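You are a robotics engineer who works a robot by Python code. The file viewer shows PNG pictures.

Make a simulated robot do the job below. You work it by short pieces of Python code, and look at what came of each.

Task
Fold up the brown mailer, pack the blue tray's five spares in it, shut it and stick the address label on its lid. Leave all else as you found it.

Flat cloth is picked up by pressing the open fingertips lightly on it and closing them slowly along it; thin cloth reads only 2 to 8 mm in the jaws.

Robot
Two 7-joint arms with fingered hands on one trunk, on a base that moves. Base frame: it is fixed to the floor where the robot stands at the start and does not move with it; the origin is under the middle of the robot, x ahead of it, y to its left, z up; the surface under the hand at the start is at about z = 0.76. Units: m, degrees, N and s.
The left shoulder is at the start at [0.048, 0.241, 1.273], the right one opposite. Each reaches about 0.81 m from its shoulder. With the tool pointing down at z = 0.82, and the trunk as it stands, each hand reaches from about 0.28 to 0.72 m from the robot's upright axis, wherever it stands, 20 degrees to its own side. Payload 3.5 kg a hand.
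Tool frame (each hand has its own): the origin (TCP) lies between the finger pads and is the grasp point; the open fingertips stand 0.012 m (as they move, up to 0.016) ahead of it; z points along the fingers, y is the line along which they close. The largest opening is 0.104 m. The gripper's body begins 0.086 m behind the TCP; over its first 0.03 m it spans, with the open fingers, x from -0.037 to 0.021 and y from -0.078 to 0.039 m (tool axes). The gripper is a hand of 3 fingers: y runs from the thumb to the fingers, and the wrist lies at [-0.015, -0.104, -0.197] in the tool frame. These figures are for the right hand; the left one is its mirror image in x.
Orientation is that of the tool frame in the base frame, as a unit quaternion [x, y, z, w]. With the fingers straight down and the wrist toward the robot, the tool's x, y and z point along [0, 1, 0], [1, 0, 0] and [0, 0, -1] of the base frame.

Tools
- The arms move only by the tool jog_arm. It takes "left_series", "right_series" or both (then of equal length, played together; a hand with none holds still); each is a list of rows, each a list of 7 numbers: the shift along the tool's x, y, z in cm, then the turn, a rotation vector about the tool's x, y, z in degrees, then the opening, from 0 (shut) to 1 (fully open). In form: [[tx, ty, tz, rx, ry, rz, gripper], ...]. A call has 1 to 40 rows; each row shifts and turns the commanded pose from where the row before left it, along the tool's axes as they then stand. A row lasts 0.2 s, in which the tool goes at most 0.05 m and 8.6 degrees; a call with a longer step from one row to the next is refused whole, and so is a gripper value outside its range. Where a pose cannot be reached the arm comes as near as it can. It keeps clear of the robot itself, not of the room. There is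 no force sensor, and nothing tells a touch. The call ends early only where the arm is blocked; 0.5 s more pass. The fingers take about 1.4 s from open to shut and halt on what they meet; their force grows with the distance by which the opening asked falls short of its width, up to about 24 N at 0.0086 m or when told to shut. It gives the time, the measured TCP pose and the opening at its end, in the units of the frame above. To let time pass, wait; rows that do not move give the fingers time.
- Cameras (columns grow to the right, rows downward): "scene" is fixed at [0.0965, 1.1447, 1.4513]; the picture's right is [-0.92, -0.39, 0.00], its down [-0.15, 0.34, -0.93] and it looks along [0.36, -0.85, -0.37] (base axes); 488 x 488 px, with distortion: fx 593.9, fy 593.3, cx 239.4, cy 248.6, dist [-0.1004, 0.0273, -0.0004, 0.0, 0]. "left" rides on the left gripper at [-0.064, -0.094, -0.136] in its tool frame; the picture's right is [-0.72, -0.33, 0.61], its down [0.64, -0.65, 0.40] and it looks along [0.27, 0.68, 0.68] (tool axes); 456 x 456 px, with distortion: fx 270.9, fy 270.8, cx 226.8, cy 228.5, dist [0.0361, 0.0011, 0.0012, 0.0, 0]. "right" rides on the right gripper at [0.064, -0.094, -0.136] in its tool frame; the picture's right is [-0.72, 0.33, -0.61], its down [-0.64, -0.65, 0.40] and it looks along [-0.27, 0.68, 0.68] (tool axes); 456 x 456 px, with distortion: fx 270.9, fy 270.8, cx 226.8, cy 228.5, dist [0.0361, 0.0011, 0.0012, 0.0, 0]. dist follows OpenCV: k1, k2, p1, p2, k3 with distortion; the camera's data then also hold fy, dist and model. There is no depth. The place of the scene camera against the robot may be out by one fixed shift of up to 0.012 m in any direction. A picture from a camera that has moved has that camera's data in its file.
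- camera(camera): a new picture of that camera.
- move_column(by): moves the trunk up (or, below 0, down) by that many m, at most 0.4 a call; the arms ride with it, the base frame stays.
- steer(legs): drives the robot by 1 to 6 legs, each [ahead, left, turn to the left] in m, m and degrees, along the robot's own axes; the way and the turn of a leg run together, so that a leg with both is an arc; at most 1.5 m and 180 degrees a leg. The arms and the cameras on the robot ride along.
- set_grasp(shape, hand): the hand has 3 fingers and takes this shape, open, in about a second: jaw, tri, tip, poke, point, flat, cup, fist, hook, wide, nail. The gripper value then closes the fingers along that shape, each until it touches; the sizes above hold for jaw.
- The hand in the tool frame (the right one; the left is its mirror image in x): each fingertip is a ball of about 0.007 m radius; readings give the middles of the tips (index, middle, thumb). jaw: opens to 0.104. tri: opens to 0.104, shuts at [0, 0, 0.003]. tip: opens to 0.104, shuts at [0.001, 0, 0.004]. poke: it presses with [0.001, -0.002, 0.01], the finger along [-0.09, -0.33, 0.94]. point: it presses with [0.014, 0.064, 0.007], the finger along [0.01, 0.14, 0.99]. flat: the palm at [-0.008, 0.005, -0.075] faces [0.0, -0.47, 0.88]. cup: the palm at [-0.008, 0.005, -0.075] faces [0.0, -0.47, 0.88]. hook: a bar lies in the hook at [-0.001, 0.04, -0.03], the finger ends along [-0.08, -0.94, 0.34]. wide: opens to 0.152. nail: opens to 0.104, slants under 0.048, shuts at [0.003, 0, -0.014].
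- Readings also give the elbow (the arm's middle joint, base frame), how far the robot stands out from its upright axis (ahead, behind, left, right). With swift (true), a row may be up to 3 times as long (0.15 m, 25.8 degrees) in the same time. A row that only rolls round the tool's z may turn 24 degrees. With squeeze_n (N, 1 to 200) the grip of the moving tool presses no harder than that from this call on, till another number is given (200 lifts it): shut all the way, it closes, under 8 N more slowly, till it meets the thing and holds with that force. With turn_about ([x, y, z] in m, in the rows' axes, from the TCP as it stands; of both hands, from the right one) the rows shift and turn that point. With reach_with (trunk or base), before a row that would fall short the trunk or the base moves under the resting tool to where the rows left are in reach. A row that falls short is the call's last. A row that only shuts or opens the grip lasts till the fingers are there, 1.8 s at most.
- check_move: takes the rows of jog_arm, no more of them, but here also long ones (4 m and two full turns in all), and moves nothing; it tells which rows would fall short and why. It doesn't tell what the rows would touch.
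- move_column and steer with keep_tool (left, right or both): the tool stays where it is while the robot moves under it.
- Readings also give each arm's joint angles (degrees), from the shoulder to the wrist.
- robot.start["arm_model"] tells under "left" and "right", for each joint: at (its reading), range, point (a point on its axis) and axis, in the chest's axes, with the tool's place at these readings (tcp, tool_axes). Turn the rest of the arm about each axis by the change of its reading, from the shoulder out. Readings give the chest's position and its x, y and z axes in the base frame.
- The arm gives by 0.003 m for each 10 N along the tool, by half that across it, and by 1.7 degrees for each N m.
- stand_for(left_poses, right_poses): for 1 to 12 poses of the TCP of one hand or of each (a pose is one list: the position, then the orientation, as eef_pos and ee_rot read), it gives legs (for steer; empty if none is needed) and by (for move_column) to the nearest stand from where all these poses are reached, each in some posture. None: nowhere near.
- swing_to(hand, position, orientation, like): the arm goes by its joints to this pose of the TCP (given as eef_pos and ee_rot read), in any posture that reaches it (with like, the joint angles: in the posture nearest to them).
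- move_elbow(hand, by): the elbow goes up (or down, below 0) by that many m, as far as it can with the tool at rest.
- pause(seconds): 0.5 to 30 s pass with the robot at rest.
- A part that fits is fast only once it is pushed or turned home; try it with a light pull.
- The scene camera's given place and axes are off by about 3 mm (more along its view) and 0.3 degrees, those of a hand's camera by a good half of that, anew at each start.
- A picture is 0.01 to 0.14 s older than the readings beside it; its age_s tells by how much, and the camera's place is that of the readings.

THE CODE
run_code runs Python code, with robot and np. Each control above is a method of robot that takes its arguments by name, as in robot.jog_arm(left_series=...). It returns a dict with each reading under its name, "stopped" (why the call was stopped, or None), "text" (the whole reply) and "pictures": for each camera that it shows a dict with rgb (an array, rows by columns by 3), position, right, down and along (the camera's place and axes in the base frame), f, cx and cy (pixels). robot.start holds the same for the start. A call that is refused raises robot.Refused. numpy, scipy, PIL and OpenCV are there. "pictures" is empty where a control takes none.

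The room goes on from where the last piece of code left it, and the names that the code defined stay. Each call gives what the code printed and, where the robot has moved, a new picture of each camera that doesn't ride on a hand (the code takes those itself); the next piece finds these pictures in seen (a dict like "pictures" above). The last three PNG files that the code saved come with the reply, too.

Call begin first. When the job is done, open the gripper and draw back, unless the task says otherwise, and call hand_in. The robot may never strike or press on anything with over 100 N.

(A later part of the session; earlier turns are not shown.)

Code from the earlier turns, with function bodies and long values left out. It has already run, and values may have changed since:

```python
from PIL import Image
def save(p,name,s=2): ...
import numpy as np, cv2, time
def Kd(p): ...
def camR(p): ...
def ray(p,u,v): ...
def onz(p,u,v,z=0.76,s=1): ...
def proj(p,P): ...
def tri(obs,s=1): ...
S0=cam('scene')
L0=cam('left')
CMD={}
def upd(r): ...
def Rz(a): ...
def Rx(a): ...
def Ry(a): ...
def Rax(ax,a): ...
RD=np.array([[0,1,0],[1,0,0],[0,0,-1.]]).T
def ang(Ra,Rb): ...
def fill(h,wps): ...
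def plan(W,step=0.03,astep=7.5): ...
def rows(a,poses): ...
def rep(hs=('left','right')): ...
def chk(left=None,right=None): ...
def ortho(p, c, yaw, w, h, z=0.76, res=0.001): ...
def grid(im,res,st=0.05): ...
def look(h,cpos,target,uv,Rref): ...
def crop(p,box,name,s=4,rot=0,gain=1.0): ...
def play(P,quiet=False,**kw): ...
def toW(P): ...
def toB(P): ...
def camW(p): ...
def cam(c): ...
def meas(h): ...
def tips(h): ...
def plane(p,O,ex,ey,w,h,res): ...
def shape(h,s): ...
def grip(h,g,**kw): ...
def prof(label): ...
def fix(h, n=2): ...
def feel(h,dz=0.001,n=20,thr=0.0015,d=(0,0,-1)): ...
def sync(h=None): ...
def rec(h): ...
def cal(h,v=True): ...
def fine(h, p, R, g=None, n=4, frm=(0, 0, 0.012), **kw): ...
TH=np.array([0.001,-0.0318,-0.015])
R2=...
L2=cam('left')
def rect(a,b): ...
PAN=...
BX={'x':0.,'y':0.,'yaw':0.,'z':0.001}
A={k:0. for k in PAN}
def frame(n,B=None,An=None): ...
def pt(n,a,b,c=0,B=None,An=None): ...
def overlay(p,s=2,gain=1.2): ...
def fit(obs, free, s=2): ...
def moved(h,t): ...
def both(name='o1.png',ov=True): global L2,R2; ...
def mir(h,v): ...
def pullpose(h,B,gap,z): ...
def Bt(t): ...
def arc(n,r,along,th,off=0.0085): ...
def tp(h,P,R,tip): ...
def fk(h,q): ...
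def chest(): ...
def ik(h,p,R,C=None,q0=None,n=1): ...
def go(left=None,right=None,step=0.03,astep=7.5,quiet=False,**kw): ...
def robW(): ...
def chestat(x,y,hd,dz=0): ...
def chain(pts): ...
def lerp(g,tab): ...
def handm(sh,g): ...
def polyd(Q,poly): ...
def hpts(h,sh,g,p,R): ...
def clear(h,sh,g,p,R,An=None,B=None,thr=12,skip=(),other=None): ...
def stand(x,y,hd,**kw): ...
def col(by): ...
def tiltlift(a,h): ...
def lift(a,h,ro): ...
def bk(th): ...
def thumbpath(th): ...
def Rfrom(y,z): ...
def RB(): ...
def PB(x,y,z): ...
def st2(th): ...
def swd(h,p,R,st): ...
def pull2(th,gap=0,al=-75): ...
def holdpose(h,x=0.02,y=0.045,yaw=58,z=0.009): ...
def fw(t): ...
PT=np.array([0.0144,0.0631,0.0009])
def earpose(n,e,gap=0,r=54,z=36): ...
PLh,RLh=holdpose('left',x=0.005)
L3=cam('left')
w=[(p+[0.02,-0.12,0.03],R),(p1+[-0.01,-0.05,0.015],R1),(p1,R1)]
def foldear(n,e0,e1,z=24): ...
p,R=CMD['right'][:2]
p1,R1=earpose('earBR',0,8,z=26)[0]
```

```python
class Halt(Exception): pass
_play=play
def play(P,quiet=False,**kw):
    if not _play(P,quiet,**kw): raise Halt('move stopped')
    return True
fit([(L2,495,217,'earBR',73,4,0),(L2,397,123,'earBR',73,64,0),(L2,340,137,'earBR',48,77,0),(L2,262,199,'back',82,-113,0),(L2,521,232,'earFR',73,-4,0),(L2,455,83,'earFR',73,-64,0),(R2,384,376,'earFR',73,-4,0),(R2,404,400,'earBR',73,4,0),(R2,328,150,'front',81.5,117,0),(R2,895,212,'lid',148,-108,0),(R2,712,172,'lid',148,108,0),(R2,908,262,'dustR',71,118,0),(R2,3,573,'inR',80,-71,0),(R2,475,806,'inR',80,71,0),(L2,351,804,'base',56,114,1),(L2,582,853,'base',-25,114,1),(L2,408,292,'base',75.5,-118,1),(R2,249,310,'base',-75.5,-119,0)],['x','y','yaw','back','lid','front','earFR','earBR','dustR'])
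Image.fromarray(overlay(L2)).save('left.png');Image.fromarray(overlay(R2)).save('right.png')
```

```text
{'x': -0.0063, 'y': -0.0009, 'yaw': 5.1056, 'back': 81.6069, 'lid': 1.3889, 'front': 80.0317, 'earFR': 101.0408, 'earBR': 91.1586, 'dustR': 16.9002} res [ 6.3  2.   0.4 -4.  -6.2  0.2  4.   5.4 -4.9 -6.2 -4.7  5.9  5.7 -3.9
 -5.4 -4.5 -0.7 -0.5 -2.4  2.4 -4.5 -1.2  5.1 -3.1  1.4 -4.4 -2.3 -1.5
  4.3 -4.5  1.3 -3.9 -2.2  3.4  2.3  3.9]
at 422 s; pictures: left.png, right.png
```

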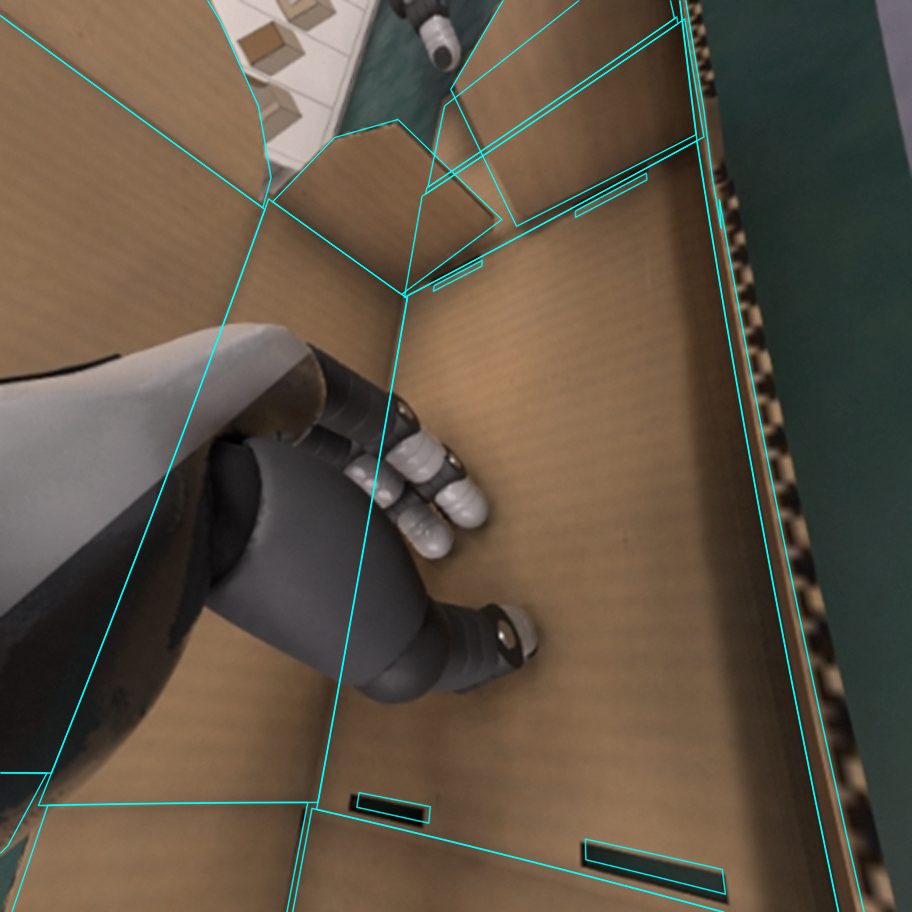

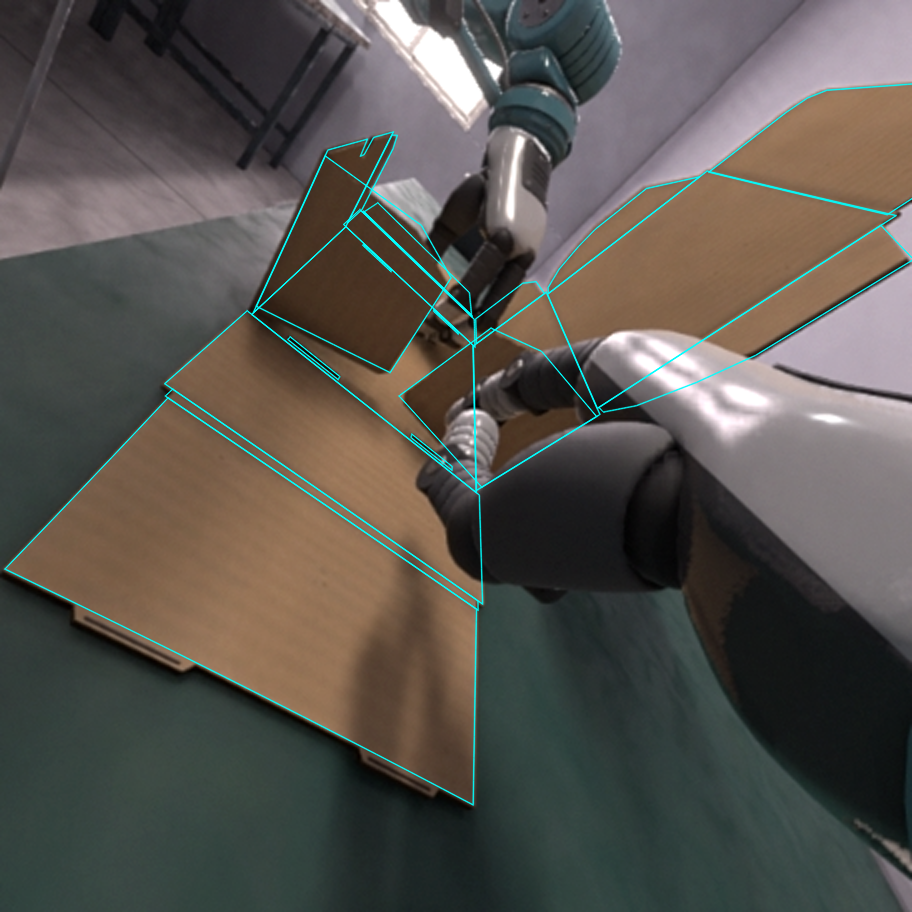

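```python
go(right=[earpose('earBR',80,z=24)[0]],step=0.015,quiet=True)
foldear('earBR',80,142)
p,R=CMD['right'][:2]
go(left=[(PLh+[-0.01,0,0.06],RLh),(PB(-0.06,0.12,0.16),RB()@Rz(-45)@RD),(PB(-0.1,0.22,0.15),RB()@Rz(-55)@RD)],right=[(p+[-0.03,-0.03,0.06],R),(PB(-0.06,-0.22,0.15),RB()@Rz(58)@RD),(PB(-0.06,-0.16,0.16),RB()@Rz(55)@RD)])
shape('right','jaw');shape('left','point')
stand(-0.44,-0.005,0)
PRh,RRh=holdpose('right',x=0.005)
for n in ('earFL','earBL'):
    q0=None
    for e in (-8,0,60,110,140):
        (p,R),An=earpose(n,e,z=24); q0,er,pts=ik('left',p,R,q0=q0)
        print(n,e,clear('left','point',1,p,R,An,other=('jaw',.3,PRh,RRh)),round(er,1),np.round(q0),np.round(pts[3],2),np.round(pts[5],2))
print(clear('right','jaw',.3,PRh,RRh,thr=20))
both()
```

```text
right t 425.3 pos [ 0.0468 -0.1381  0.0115] err mm [-2.6 -0.8  1.7] aerr 0.6 w 0.0961 q [28.9, 26.4, -23.1, 78.3, 86.7, -70.5, -76.9]
left t 431.3 pos [-0.1261  0.2109  0.1482] err mm [-0.5  1.5 -1.8] aerr 0.4 w 0.0322 q [12.1, 77.0, -22.8, 143.6, 65.8, -52.8, 3.8]
right t 431.3 pos [-0.056  -0.1667  0.1605] err mm [-4.2 -1.1  0.5] aerr 0.4 w 0.0961 q [26.6, 46.3, -24.5, 136.6, 60.4, -81.9, -0.4]
stand (array([-0.4364, -0.0093]), 0.09999999999999964) None []
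earFL -8 index/earFL:0 0.0 [ -3.  75. -47. 120.  48.   3.  -9.] [-0.37  0.52  0.33] [-0.23  0.36  0.15]
earFL 0 index/earFL:0 0.0 [  2.  75. -52. 119.  47.   3.  -7.] [-0.36  0.52  0.33] [-0.22  0.36  0.15]
earFL 60 index/earFL:0 0.0 [  1.  61. -31. 111. 100. -25. -64.] [-0.36  0.49  0.27] [-0.14  0.36  0.16]
earFL 110 index/earFL:0 0.0 [ 20.  49. -37.  99. 102. -48. -74.] [-0.3   0.45  0.23] [-0.06  0.33  0.16]
earFL 140 index/earFL:0 0.0 [ 25.  45. -41.  96. 101. -54. -76.] [-0.28  0.43  0.22] [-0.04  0.3   0.16]
earBL -8 index/earBL:-4 thumb/earBL:8 0.0 [  47.   26.  -21.   41.   91.  -85. -102.] [-0.18  0.36  0.24] [0.09 0.4  0.15]
earBL 0 index/earBL:-1 thumb/earBL:9 0.0 [  44.   27.  -21.   46.   92.  -85. -100.] [-0.19  0.36  0.23] [0.08 0.4  0.15]
earBL 60 index/earBL:0 0.0 [ 27.  32. -17.  74.  92. -78. -86.] [-0.26  0.39  0.2 ] [0.02 0.38 0.16]
earBL 110 index/earBL:0 0.0 [ 20.  31. -17.  87.  87. -70. -75.] [-0.29  0.38  0.18] [-0.01  0.33  0.16]
earBL 140 index/earBL:0 0.0 [ 21.  28. -18.  87.  83. -67. -71.] [-0.28  0.36  0.18] [-0.01  0.31  0.16]
index/base:-4 middle/base:-4 thumb/base:-4 index/table:-2 middle/table:-2 thumb/table:-2 thumb/earFR:15
at 436 s; pictures: scene, left.png, right.png
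```

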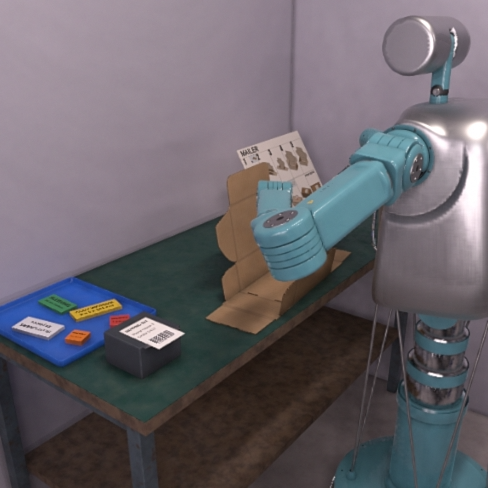

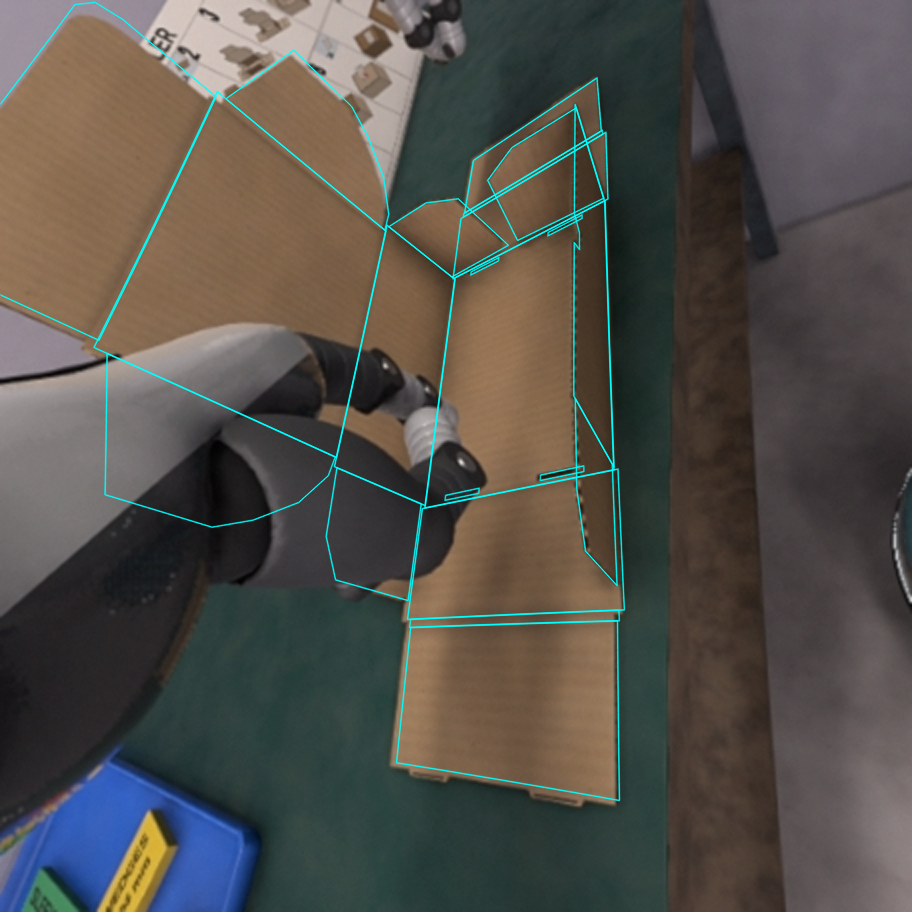

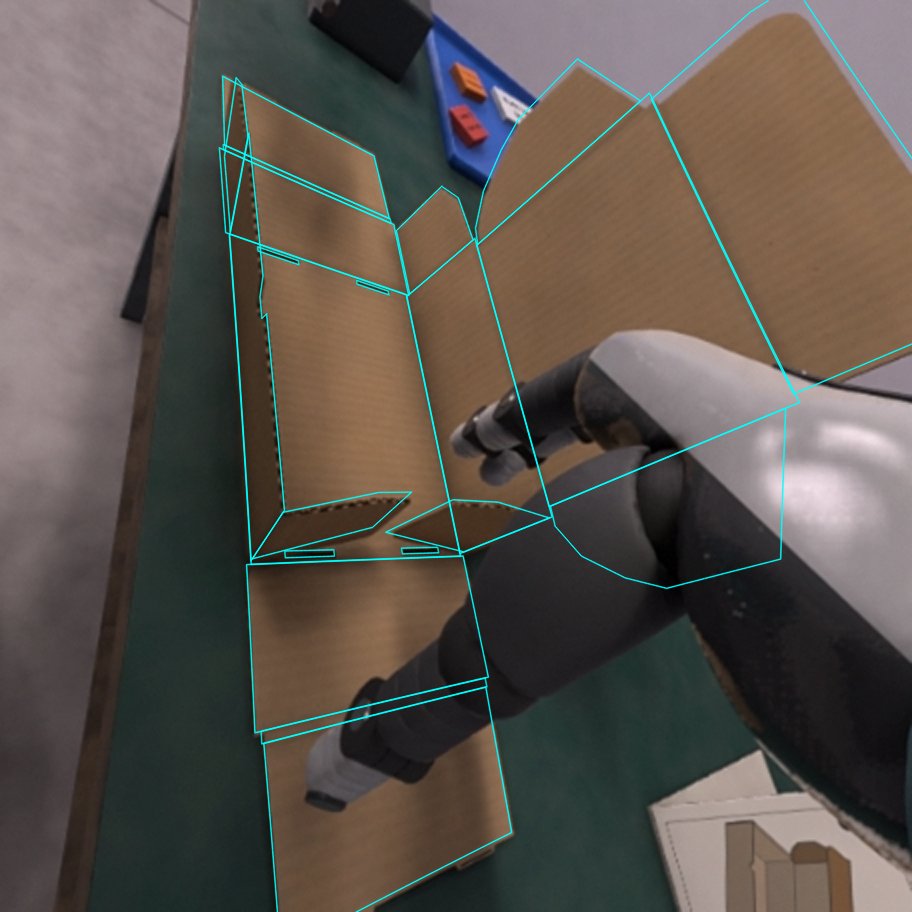

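```python
S0w=camW(S0);L0w=camW(L0)
for n,o in dict(botFL=[(S0w,285,755),(L0w,636,248)],botFR=[(S0w,362,710),(L0w,758,165)],topBR=[(S0w,290,623),(L0w,687,56)],topBL=[(S0w,209,663),(L0w,576,149)],
  labFL=[(S0w,317,699),(L0w,639,201)],labFR=[(S0w,370,667),(L0w,729,135)],labBR=[(S0w,293,634),(L0w,675,79)],labBL=[(S0w,239,662),(L0w,598,141)],trayFL=[(S0w,120,727),(L0w,533,207)]).items():
    print(n,tri(o,2))
print(onz(R2,399,80,0,2),onz(L2,255,835,0.015,2))
```

```text
botFL (array([-0.0217,  0.5621,  0.0029]), [0.0022261655897476635, 0.0022261655897476904])
botFR (array([-0.0201,  0.4454, -0.001 ]), [0.0009150981653503033, 0.0009150981653502586])
topBR (array([0.0811, 0.4473, 0.0712]), [0.0033486847300712875, 0.0033486847300713747])
topBL (array([0.0825, 0.563 , 0.0709]), [0.004754281762236066, 0.004754281762236031])
labFL (array([-0.0528,  0.5426,  0.071 ]), [0.0023017036787033734, 0.002301703678703389])
labFR (array([-0.0557,  0.4673,  0.0736]), [0.0024035842681847473, 0.0024035842681847633])
labBR (array([0.0567, 0.4667, 0.0745]), [0.0026502678121925398, 0.0026502678121924856])
labBL (array([0.0586, 0.5435, 0.074 ]), [0.0026023562393658584, 0.0026023562393657895])
trayFL (array([0.15  , 0.6358, 0.0052]), [0.002644394448990323, 0.002644394448990218])
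[0.0869 0.4577 0.    ] [0.138  0.3521 0.015 ]
at 436 s; pictures: none, as the robot has not moved
```

```python
A.update(lid=-1,back=81)
PRh,RRh=holdpose('right',x=0.005,y=0.04)
p,R=earpose('earFL',0,10,z=26)[0]
p1,R1=earpose('earBL',0,9,z=26)[0]
chk(left=[(p+[-0.01,0.04,0.08],R),(p,R)]+[earpose('earFL',e,z=24)[0] for e in (10,70,142,88)]+[(p1+[-0.08,0.06,0.03],R1),(p1+[-0.005,0.045,0.015],R1),(p1,R1)]+[earpose('earBL',e,z=24)[0] for e in (10,70,142)])
go(right=[(PRh+[-0.02,0,0.14],RRh,0.3),(PRh+[0,0,0.03],RRh)],left=[(p+[-0.01,0.03,0.09],R),(p+[-0.01,0.01,0.03],R)])
fine('right',PRh+[0,0,0.012],RRh); go(right=[(PRh,RRh)],step=0.006)
fine('left',p,R,frm=(-0.005,0,0.02))
foldear('earFL',0,143)
both()
```

```text
every row is in reach
left fingertips at the last pose, as now bent (base frame): [[0.602, -0.185, 0.792], [0.623, -0.1, 0.822], [0.596, -0.146, 0.806]]
left t 439.1 pos [-0.1528  0.2277  0.0331] err mm [1.  0.8 0.4] aerr 0.2 w 0.096 q [55.5, 84.7, -111.5, 126.5, 84.4, 13.5, -39.9]
right t 439.1 pos [ 0.0018 -0.0388  0.0411] err mm [-0.4  1.5  2.1] aerr 0.1 w 0.0295 q [35.6, 22.0, -47.2, 103.2, 43.9, -68.8, -12.8]
cal right 4 [-0.1 -0.2  0.6] 0.13
right t 444.8 pos [ 0.0037 -0.0392  0.0146] err mm [1.5 1.1 5.6] aerr 0.3 w 0.0309 q [34.1, 21.4, -48.1, 99.2, 43.0, -64.8, -15.1]
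cal left 4 [ 1.2 -0.7 -0.7] 0.27
left t 455.8 pos [-0.0446  0.1381  0.0126] err mm [0.5 3.3 1.9] aerr 0.5 w 0.096 q [89.8, 46.8, -136.3, 96.2, 17.8, 25.7, 38.8]
at 459 s; pictures: scene, left.png, right.png
```

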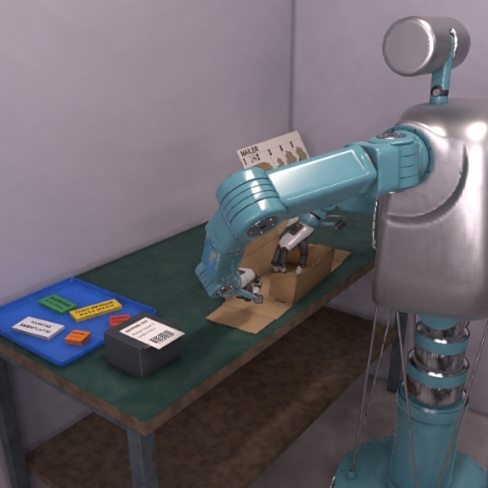

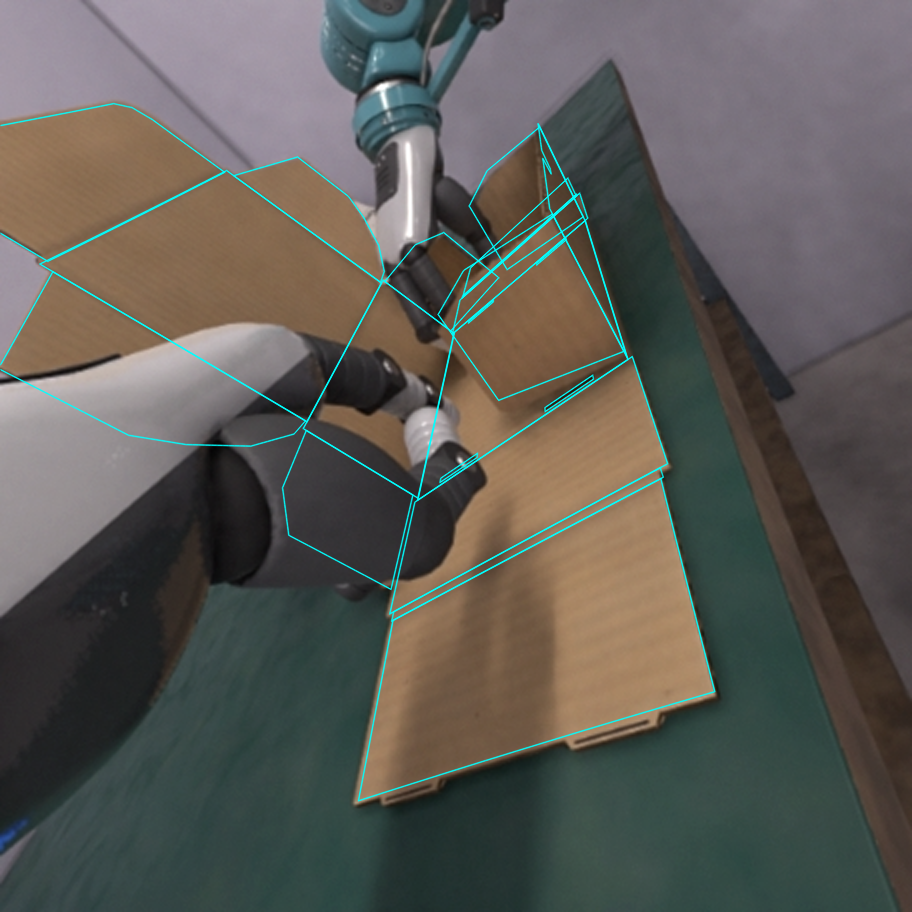

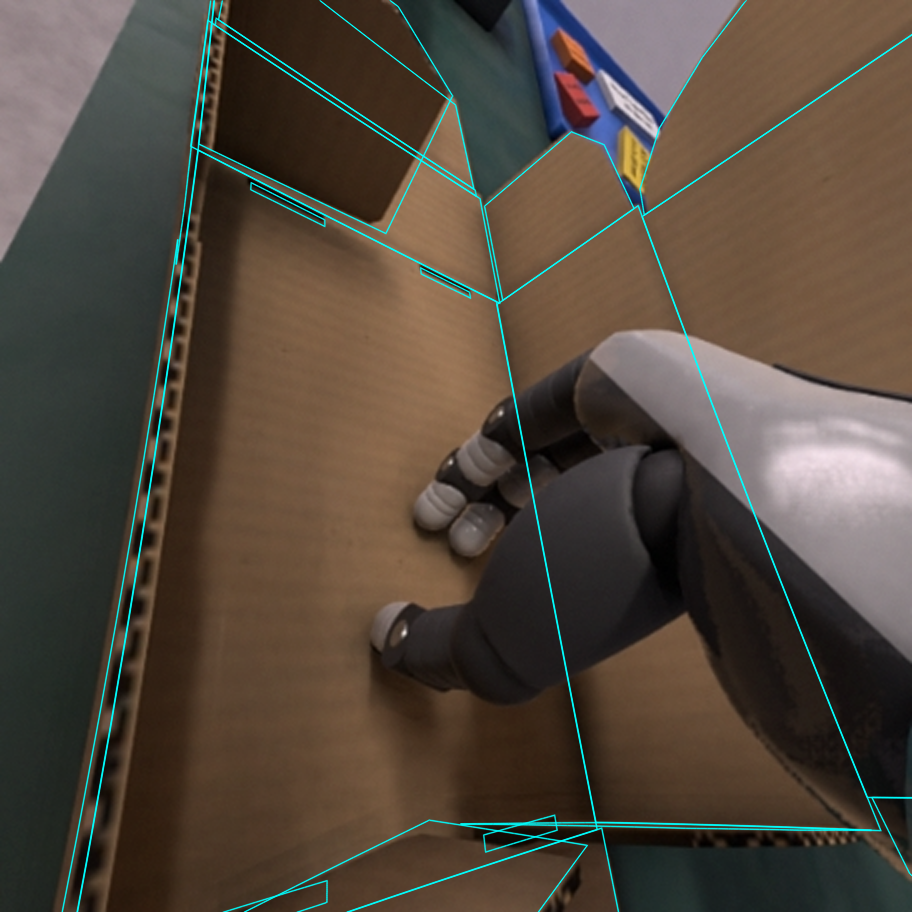

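```python
p,R=CMD['left'][:2]
go(left=[(p+[0.02,0.05,0.0],R),(p1+[-0.005,0.04,0.012],R1),(p1,R1)],step=0.02)
foldear('earBL',0,143)
both()
```

```text
left t 461.6 pos [0.0837 0.241  0.0038] err mm [-1.3  2.4  0.6] aerr 0.1 w 0.0 q [76.2, 35.5, -119.2, 41.0, -1.1, 65.2, 56.7]
left t 465.5 pos [0.0241 0.1457 0.0118] err mm [-1.2  3.   1.7] aerr 0.6 w 0.096 q [80.4, 47.1, -119.5, 85.6, 1.9, 24.7, 58.3]
at 468 s; pictures: scene, left.png, right.png
```

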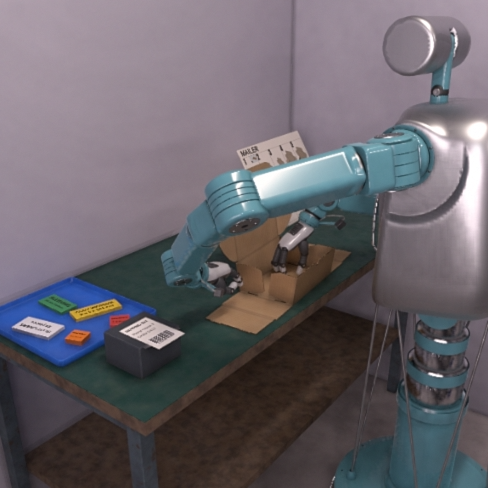

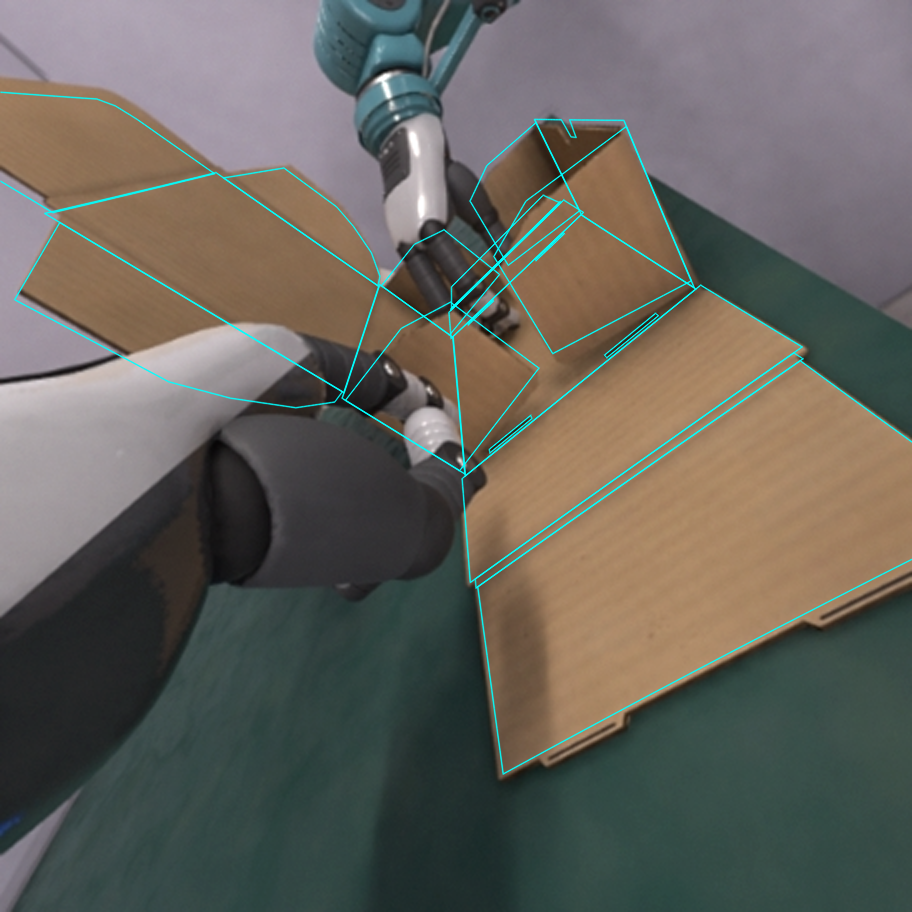

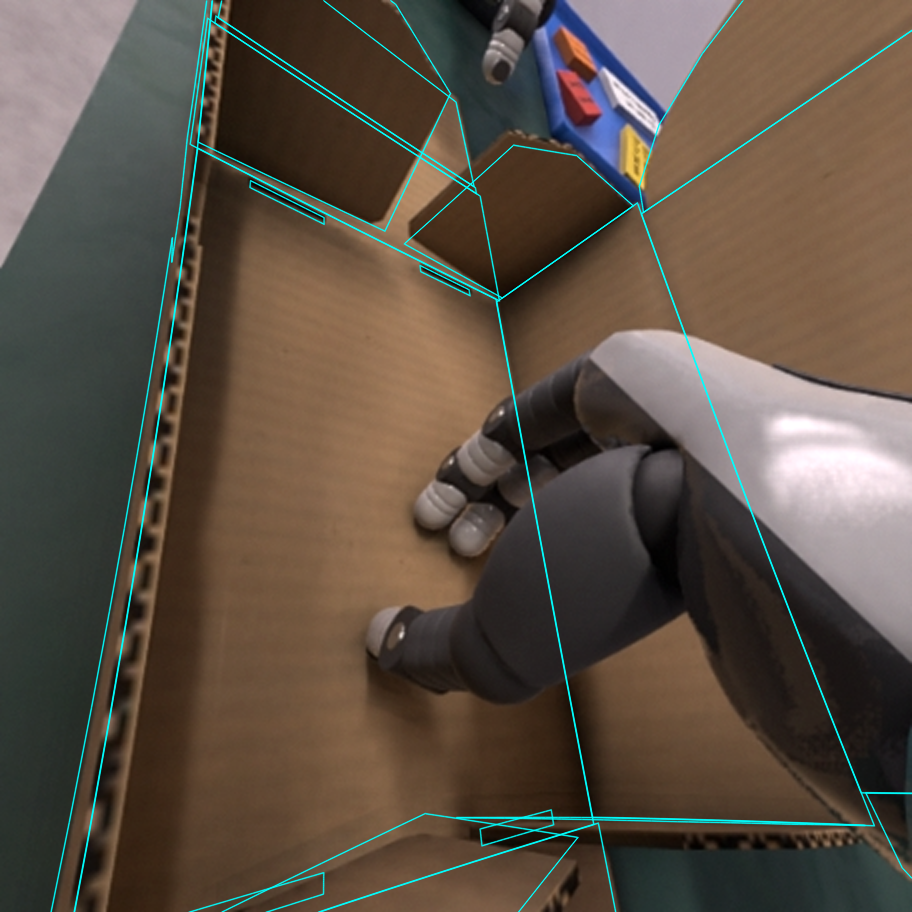

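```python
go(left=[earpose('earBL',80,z=24)[0]],step=0.015,quiet=True)
foldear('earBL',80,150); A['earBL']=98
p,R=CMD['left'][:2]
RsL=RB()@Rz(-90)@Ry(-25)@RD
go(left=[(p+[-0.01,0.03,0.06],R),tp('left',PB(-0.04,0.30,0.11),RsL,TH)],right=[(PRh+[0,0,0.06],RRh),(PRh+[-0.03,0,0.14],RRh)])
shape('left','nail');grip('left',.45)
Rg=Rz(BX['yaw']+4)@Ry(-8)@Rx(35)@RD; Pg=pt('front',52,-30); H=pt('front',0,-30)
def lift(a,h,ro): 
    Q=RB()@Rx(ro)@Ry(-a)@RB().T; return (H+Q@(Pg-H)+[0,0,h],Q@Rg)
print(clear('right','jaw',.45,Pg,Rg,thr=20))
chk(right=[(Pg+[-0.01,-0.03,0.08],Rg),(Pg,Rg),lift(5,0.015,3),lift(10,0.03,5)])
chk(left=[tp('left',PB(-0.03,0.315,0.017),RsL,TH),tp('left',PB(-0.03,0.27,0.017),RsL,TH)])
for P in (PB(-0.03,0.315,0.017),PB(-0.03,0.27,0.017)):
    H_=hpts('left','nail',.45,*tp('left',P,RsL,TH)); print({k:(np.round(v[0][np.argmin(v[0][:,2]-v[1])]),v[1][np.argmin(v[0][:,2]-v[1])]) for k,v in H_.items() if k in('cam','wrist','palm')})
both()
```

```text
left t 472.2 pos [0.0291 0.142  0.0122] err mm [-1.4  3.3  2.9] aerr 1.3 w 0.0959 q [80.1, 46.1, -119.4, 84.2, 3.1, 25.9, 57.3]
left t 476.6 pos [-0.0708  0.2612  0.106 ] err mm [-2.1  1.8 -3.8] aerr 0.5 w 0.0959 q [93.9, 77.1, -124.0, 102.0, -16.5, 47.4, 64.1]
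right t 476.6 pos [-0.0281 -0.0405  0.1516] err mm [-0.3 -0.2  2.6] aerr 0.2 w 0.0321 q [42.6, 22.8, -43.7, 120.5, 48.4, -86.4, 0.3]

every row is in reach
right fingertips at the last pose, as now bent (base frame): [[0.482, -0.213, 0.848], [0.485, -0.227, 0.838], [0.439, -0.214, 0.831]]
every row is in reach
left fingertips at the last pose, as now bent (base frame): [[0.552, -0.041, 0.801], [0.569, 0.002, 0.818], [0.561, 0.014, 0.776]]
{'palm': (array([-56., 368., 108.]), np.float64(20.0)), 'wrist': (array([-59., 401., 124.]), np.float64(36.0)), 'cam': (array([-140.,  422.,  103.]), np.float64(20.0))}
{'palm': (array([-52., 324., 108.]), np.float64(20.0)), 'wrist': (array([-55., 356., 124.]), np.float64(36.0)), 'cam': (array([-136.,  377.,  103.]), np.float64(20.0))}
at 479 s; pictures: scene, left.png, right.png
```

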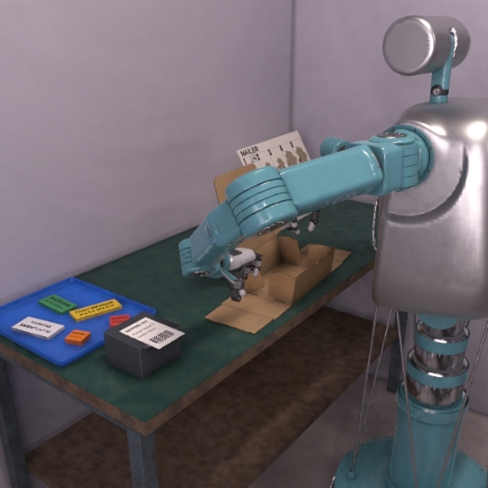

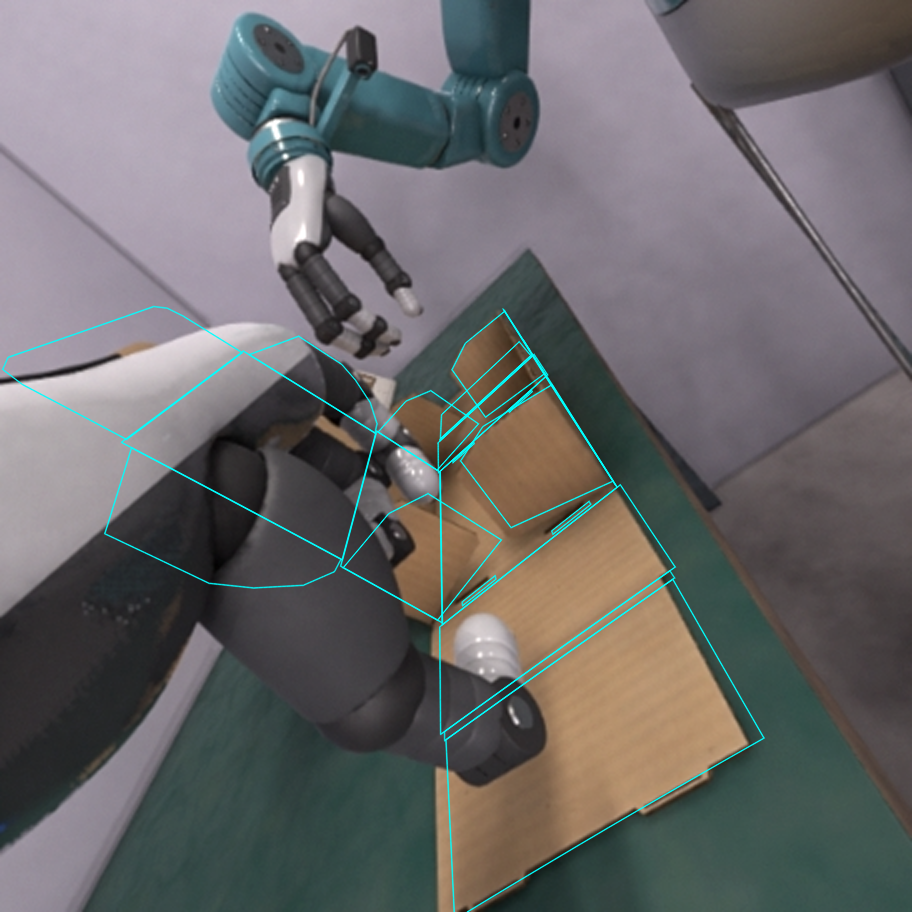

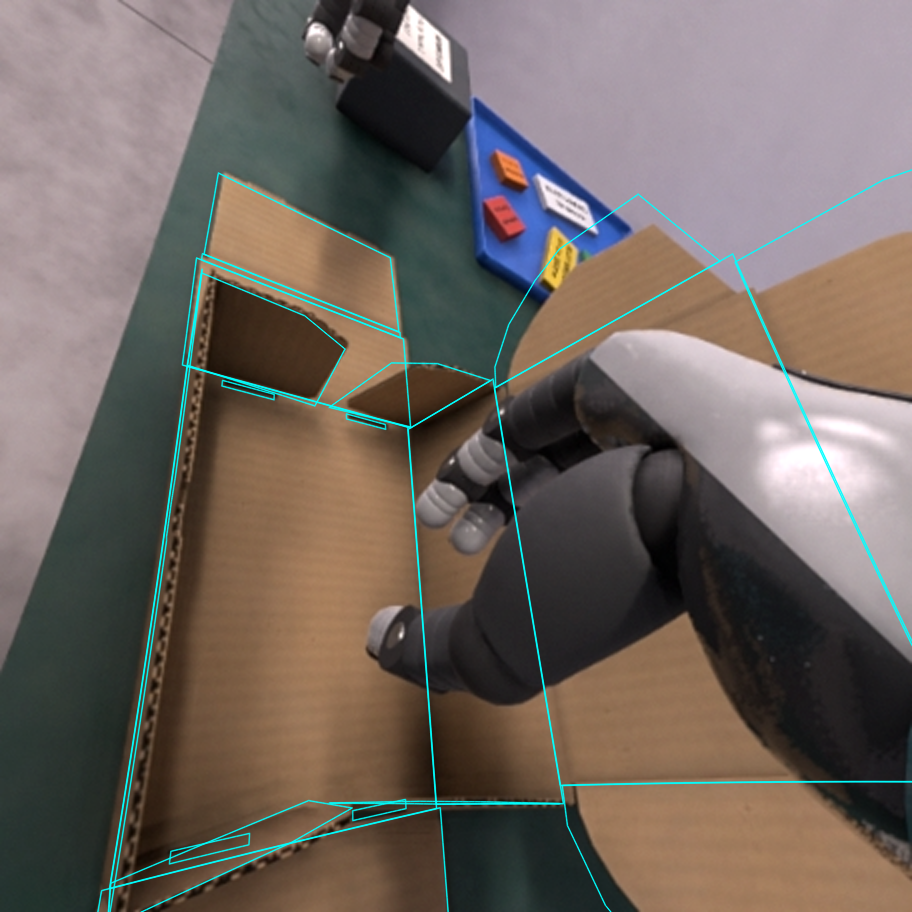

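```python
fit([(R2,654,226,'dustL',71,-118,0),(R2,750,293,'lid',148,108,0),(R2,576,795,'back',82,-113,0),(R2,349,402,'earBL',73,-4,0),(R2,408,366,'earBL',73,-64,0),(L2,474,538,'earBL',73,-4,0),(R2,223,173,'inL',80,71,1),(R2,394,257,'inL',80,-71,1),(R2,411,428,'base',75.5,118,1),(R2,213,277,'front',81.5,-117,0),(R2,344,349,'earFL',73,64,0),(R2,121,900,'front',81.5,117,0)],['x','y','yaw','back','lid','front','earBL','earFL'])
Rg=Rz(BX['yaw']+4)@Ry(-8)@Rx(35)@RD; Pg=pt('front',52,-30); H=pt('front',0,-30)
RsL=RB()@Rz(-78)@Ry(-24)@RD
go(right=[(Pg+[-0.005,-0.03,0.09],Rg,0.45)],left=[tp('left',PB(-0.03,0.32,0.07),RsL,TH)])
fine('right',Pg+[-0.006,-0.02,0.06],Rg)
go(right=[(Pg,Rg)],step=0.015)
grip('right',0,squeeze_n=14)
go(right=[lift(5,0.015,3),lift(10,0.03,5)],step=0.008,astep=3)
fine('left',*tp('left',PB(-0.03,0.32,0.035),RsL,TH),frm=(0,0,0.03))
both(ov=False)
```

```text
{'x': -0.0053, 'y': 0.0018, 'yaw': 4.2861, 'back': 73.5398, 'lid': -1.968, 'front': 82.038, 'earBL': 100.5092, 'earFL': 100.4801} res [ 4.  -0.6  0.8 -1.  -4.7 -8.6 -5.3  1.6  9.7 -1.7 11.3 -1.9  3.7 -0.9
  1.6  0.8  0.4 -1.6  3.1 -9.9  7.4  1.6  0.1  7.8]
left t 481.7 pos [-0.0484  0.2877  0.0679] err mm [-0.2  2.6 -1.3] aerr 0.5 w 0.0489 q [85.5, 75.8, -121.8, 96.0, -6.0, 41.3, 56.4]
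right t 481.7 pos [-0.0947 -0.0038  0.1451] err mm [0.3 0.7 2.6] aerr 0.3 w 0.0468 q [1.6, 14.1, -35.4, 141.0, 8.9, -71.5, 44.5]
cal right 8 [0.2 0.3 0.6] 0.07
right t 488.0 pos [-0.0907  0.0248  0.0525] err mm [-0.7 -0.7  0. ] aerr 0.3 w 0.0468 q [-3.0, 12.7, -38.6, 123.1, 4.2, -51.0, 42.4]
right t 491.6 pos [-0.1009  0.02    0.08  ] err mm [-2.5 -0.6 -0.3] aerr 0.2 w 0.0003 q [-9.7, 15.9, -37.8, 127.1, 0.8, -37.1, 41.6]
cal left 8 [-0.6  1.  -0.7] 0.19
at 497 s; pictures: scene, left.png, right.png
```

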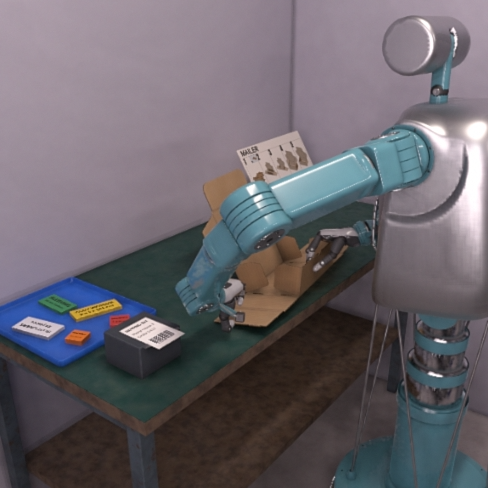

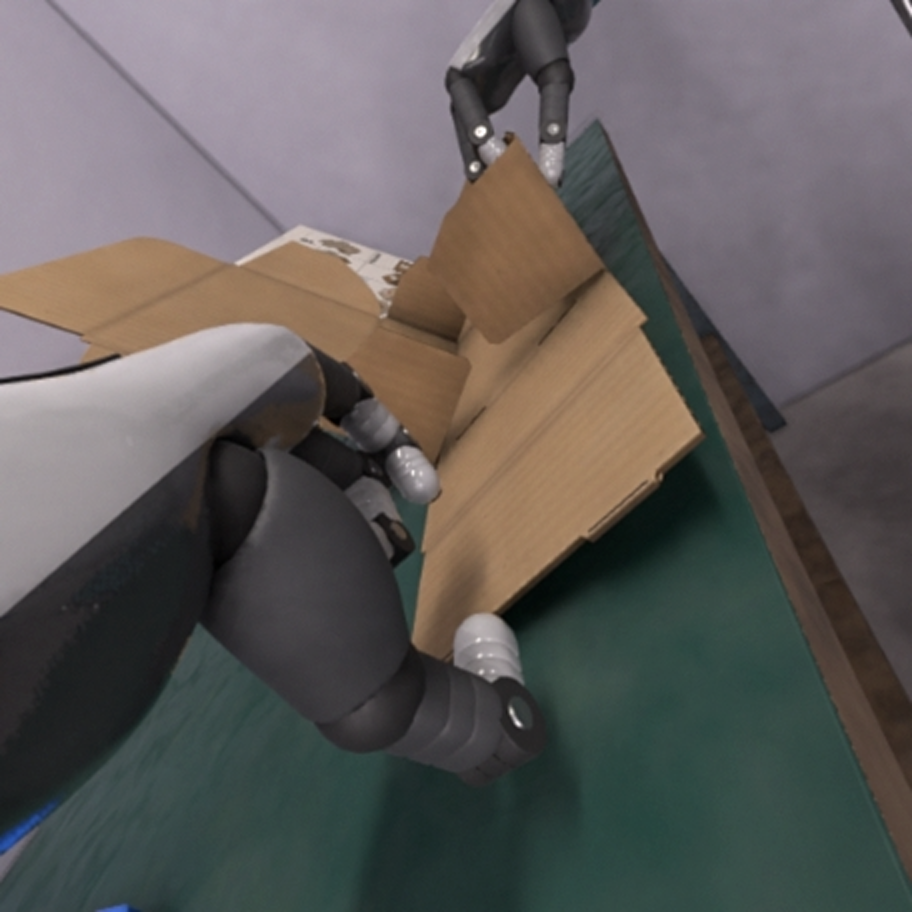

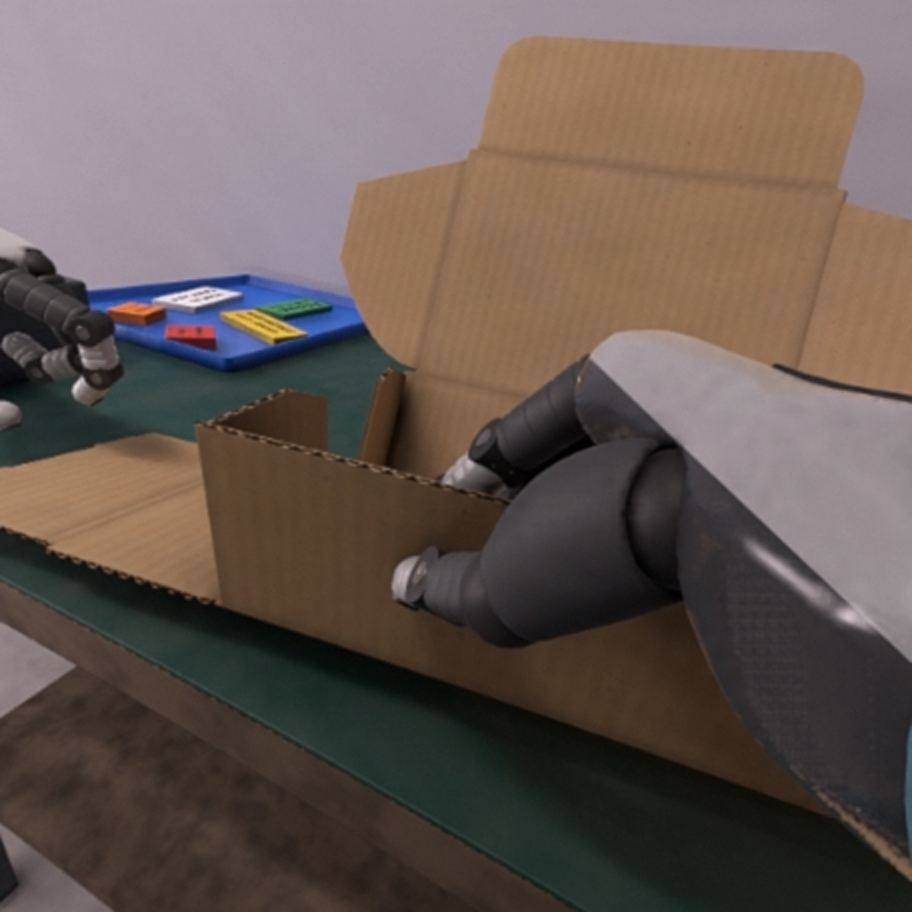

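```python
Bflat=dict(BX);Aflat=dict(A)
fit([(L2,703,433,'inL',80,71,1),(L2,646,321,'outL',83,78,1),(L2,605,268,'base',-75.5,118,1),(L2,423,552,'outL',83,-78,1),(L2,513,135,'front',81.5,-117,0),(R2,196,425,'front',81.5,-117,0),(R2,220,603,'base',-75.5,118,0),(R2,49,548,'outL',83,78,0),(R2,415,368,'back',82,113,0),(R2,472,150,'lid',148,108,0),(R2,846,191,'lid',148,-108,0),(R2,358,184,'dustL',71,-118,0)],['x','y','z','yaw','pitch','roll','front','back','lid','outL'])
for a in (71,50,30,0,-71): print(a,pt('inL',80,a))
print(tips('left'))
```

```text
{'x': -0.0196, 'y': -0.0007, 'z': 0.0152, 'yaw': 7.5911, 'pitch': 9.8436, 'roll': -0.0883, 'front': 76.2447, 'back': 72.9202, 'lid': 0.5185, 'outL': 0.4045} res [-0.7  1.9  0.9 -4.1  1.2  4.8 -0.7 -0.6  1.4 -1.   0.5 -2.4  2.9 -0.
 -2.2  1.  -2.3  3.8  1.   0.6 -0.8 -1.2  1.9 -1.9]
71 [-0.1268  0.275   0.0281]
50 [-0.1062  0.2778  0.0245]
30 [-0.0867  0.2804  0.0211]
0 [-0.0574  0.2843  0.0159]
-71 [0.0119 0.2935 0.0038]
[[-0.0438  0.2646  0.0576]
 [-0.0471  0.3113  0.0746]
 [-0.0597  0.3182  0.0343]]
at 497 s; pictures: none, as the robot has not moved
```

```python
go(right=[lift(12,0.044,6)],step=0.008,astep=3)
go(left=[tp('left',[-0.088,0.315,0.03],RsL,TH),tp('left',[-0.088,0.308,0.0165],RsL,TH),tp('left',[-0.085,0.264,0.0165],RsL,TH)],step=0.01)
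L3=cam('left');save(L3,'o1.png')
go(right=[lift(7,0.02,3),lift(0,0.001,0)],left=[tp('left',[-0.07,0.267,0.0165],RsL,TH),tp('left',[-0.06,0.269,0.0165],RsL,TH)],step=0.006,astep=3)
grip('right',0.45)
go(right=[(Pg+[-0.005,-0.03,0.08],Rg),(PB(-0.03,-0.06,0.15),RB()@Rz(45)@RD,0.3)])
BX.clear();BX.update(Bflat);A.update(Aflat)
both()
```

```text
right t 497.3 pos [-0.099   0.0185  0.0934] err mm [ 0.7 -0.5 -0.3] aerr 0.3 w 0.0003 q [-10.1, 16.9, -37.3, 128.7, 1.7, -35.3, 41.9]
left t 499.8 pos [-0.0736  0.2313  0.0154] err mm [ 0.5  0.7 -0.3] aerr 0.4 w 0.0489 q [71.9, 69.6, -116.9, 99.2, 3.1, 30.5, 43.3]
left t 502.0 pos [-0.0494  0.2372  0.0161] err mm [-0.3  1.6  0.4] aerr 0.5 w 0.0472 q [73.6, 66.8, -116.7, 93.9, 2.5, 33.5, 46.3]
right t 502.0 pos [-0.0913  0.0248  0.0541] err mm [-1.4 -0.6  0.6] aerr 0.3 w 0.0003 q [-3.3, 12.4, -38.3, 123.3, 4.1, -51.0, 42.1]
right t 506.4 pos [-0.0426 -0.0655  0.1508] err mm [-1.3 -1.3  0.8] aerr 0.1 w 0.0307 q [37.5, 26.2, -41.5, 128.9, 41.4, -89.2, 10.4]
at 506 s; pictures: scene, o1.png, left.png, right.png
```

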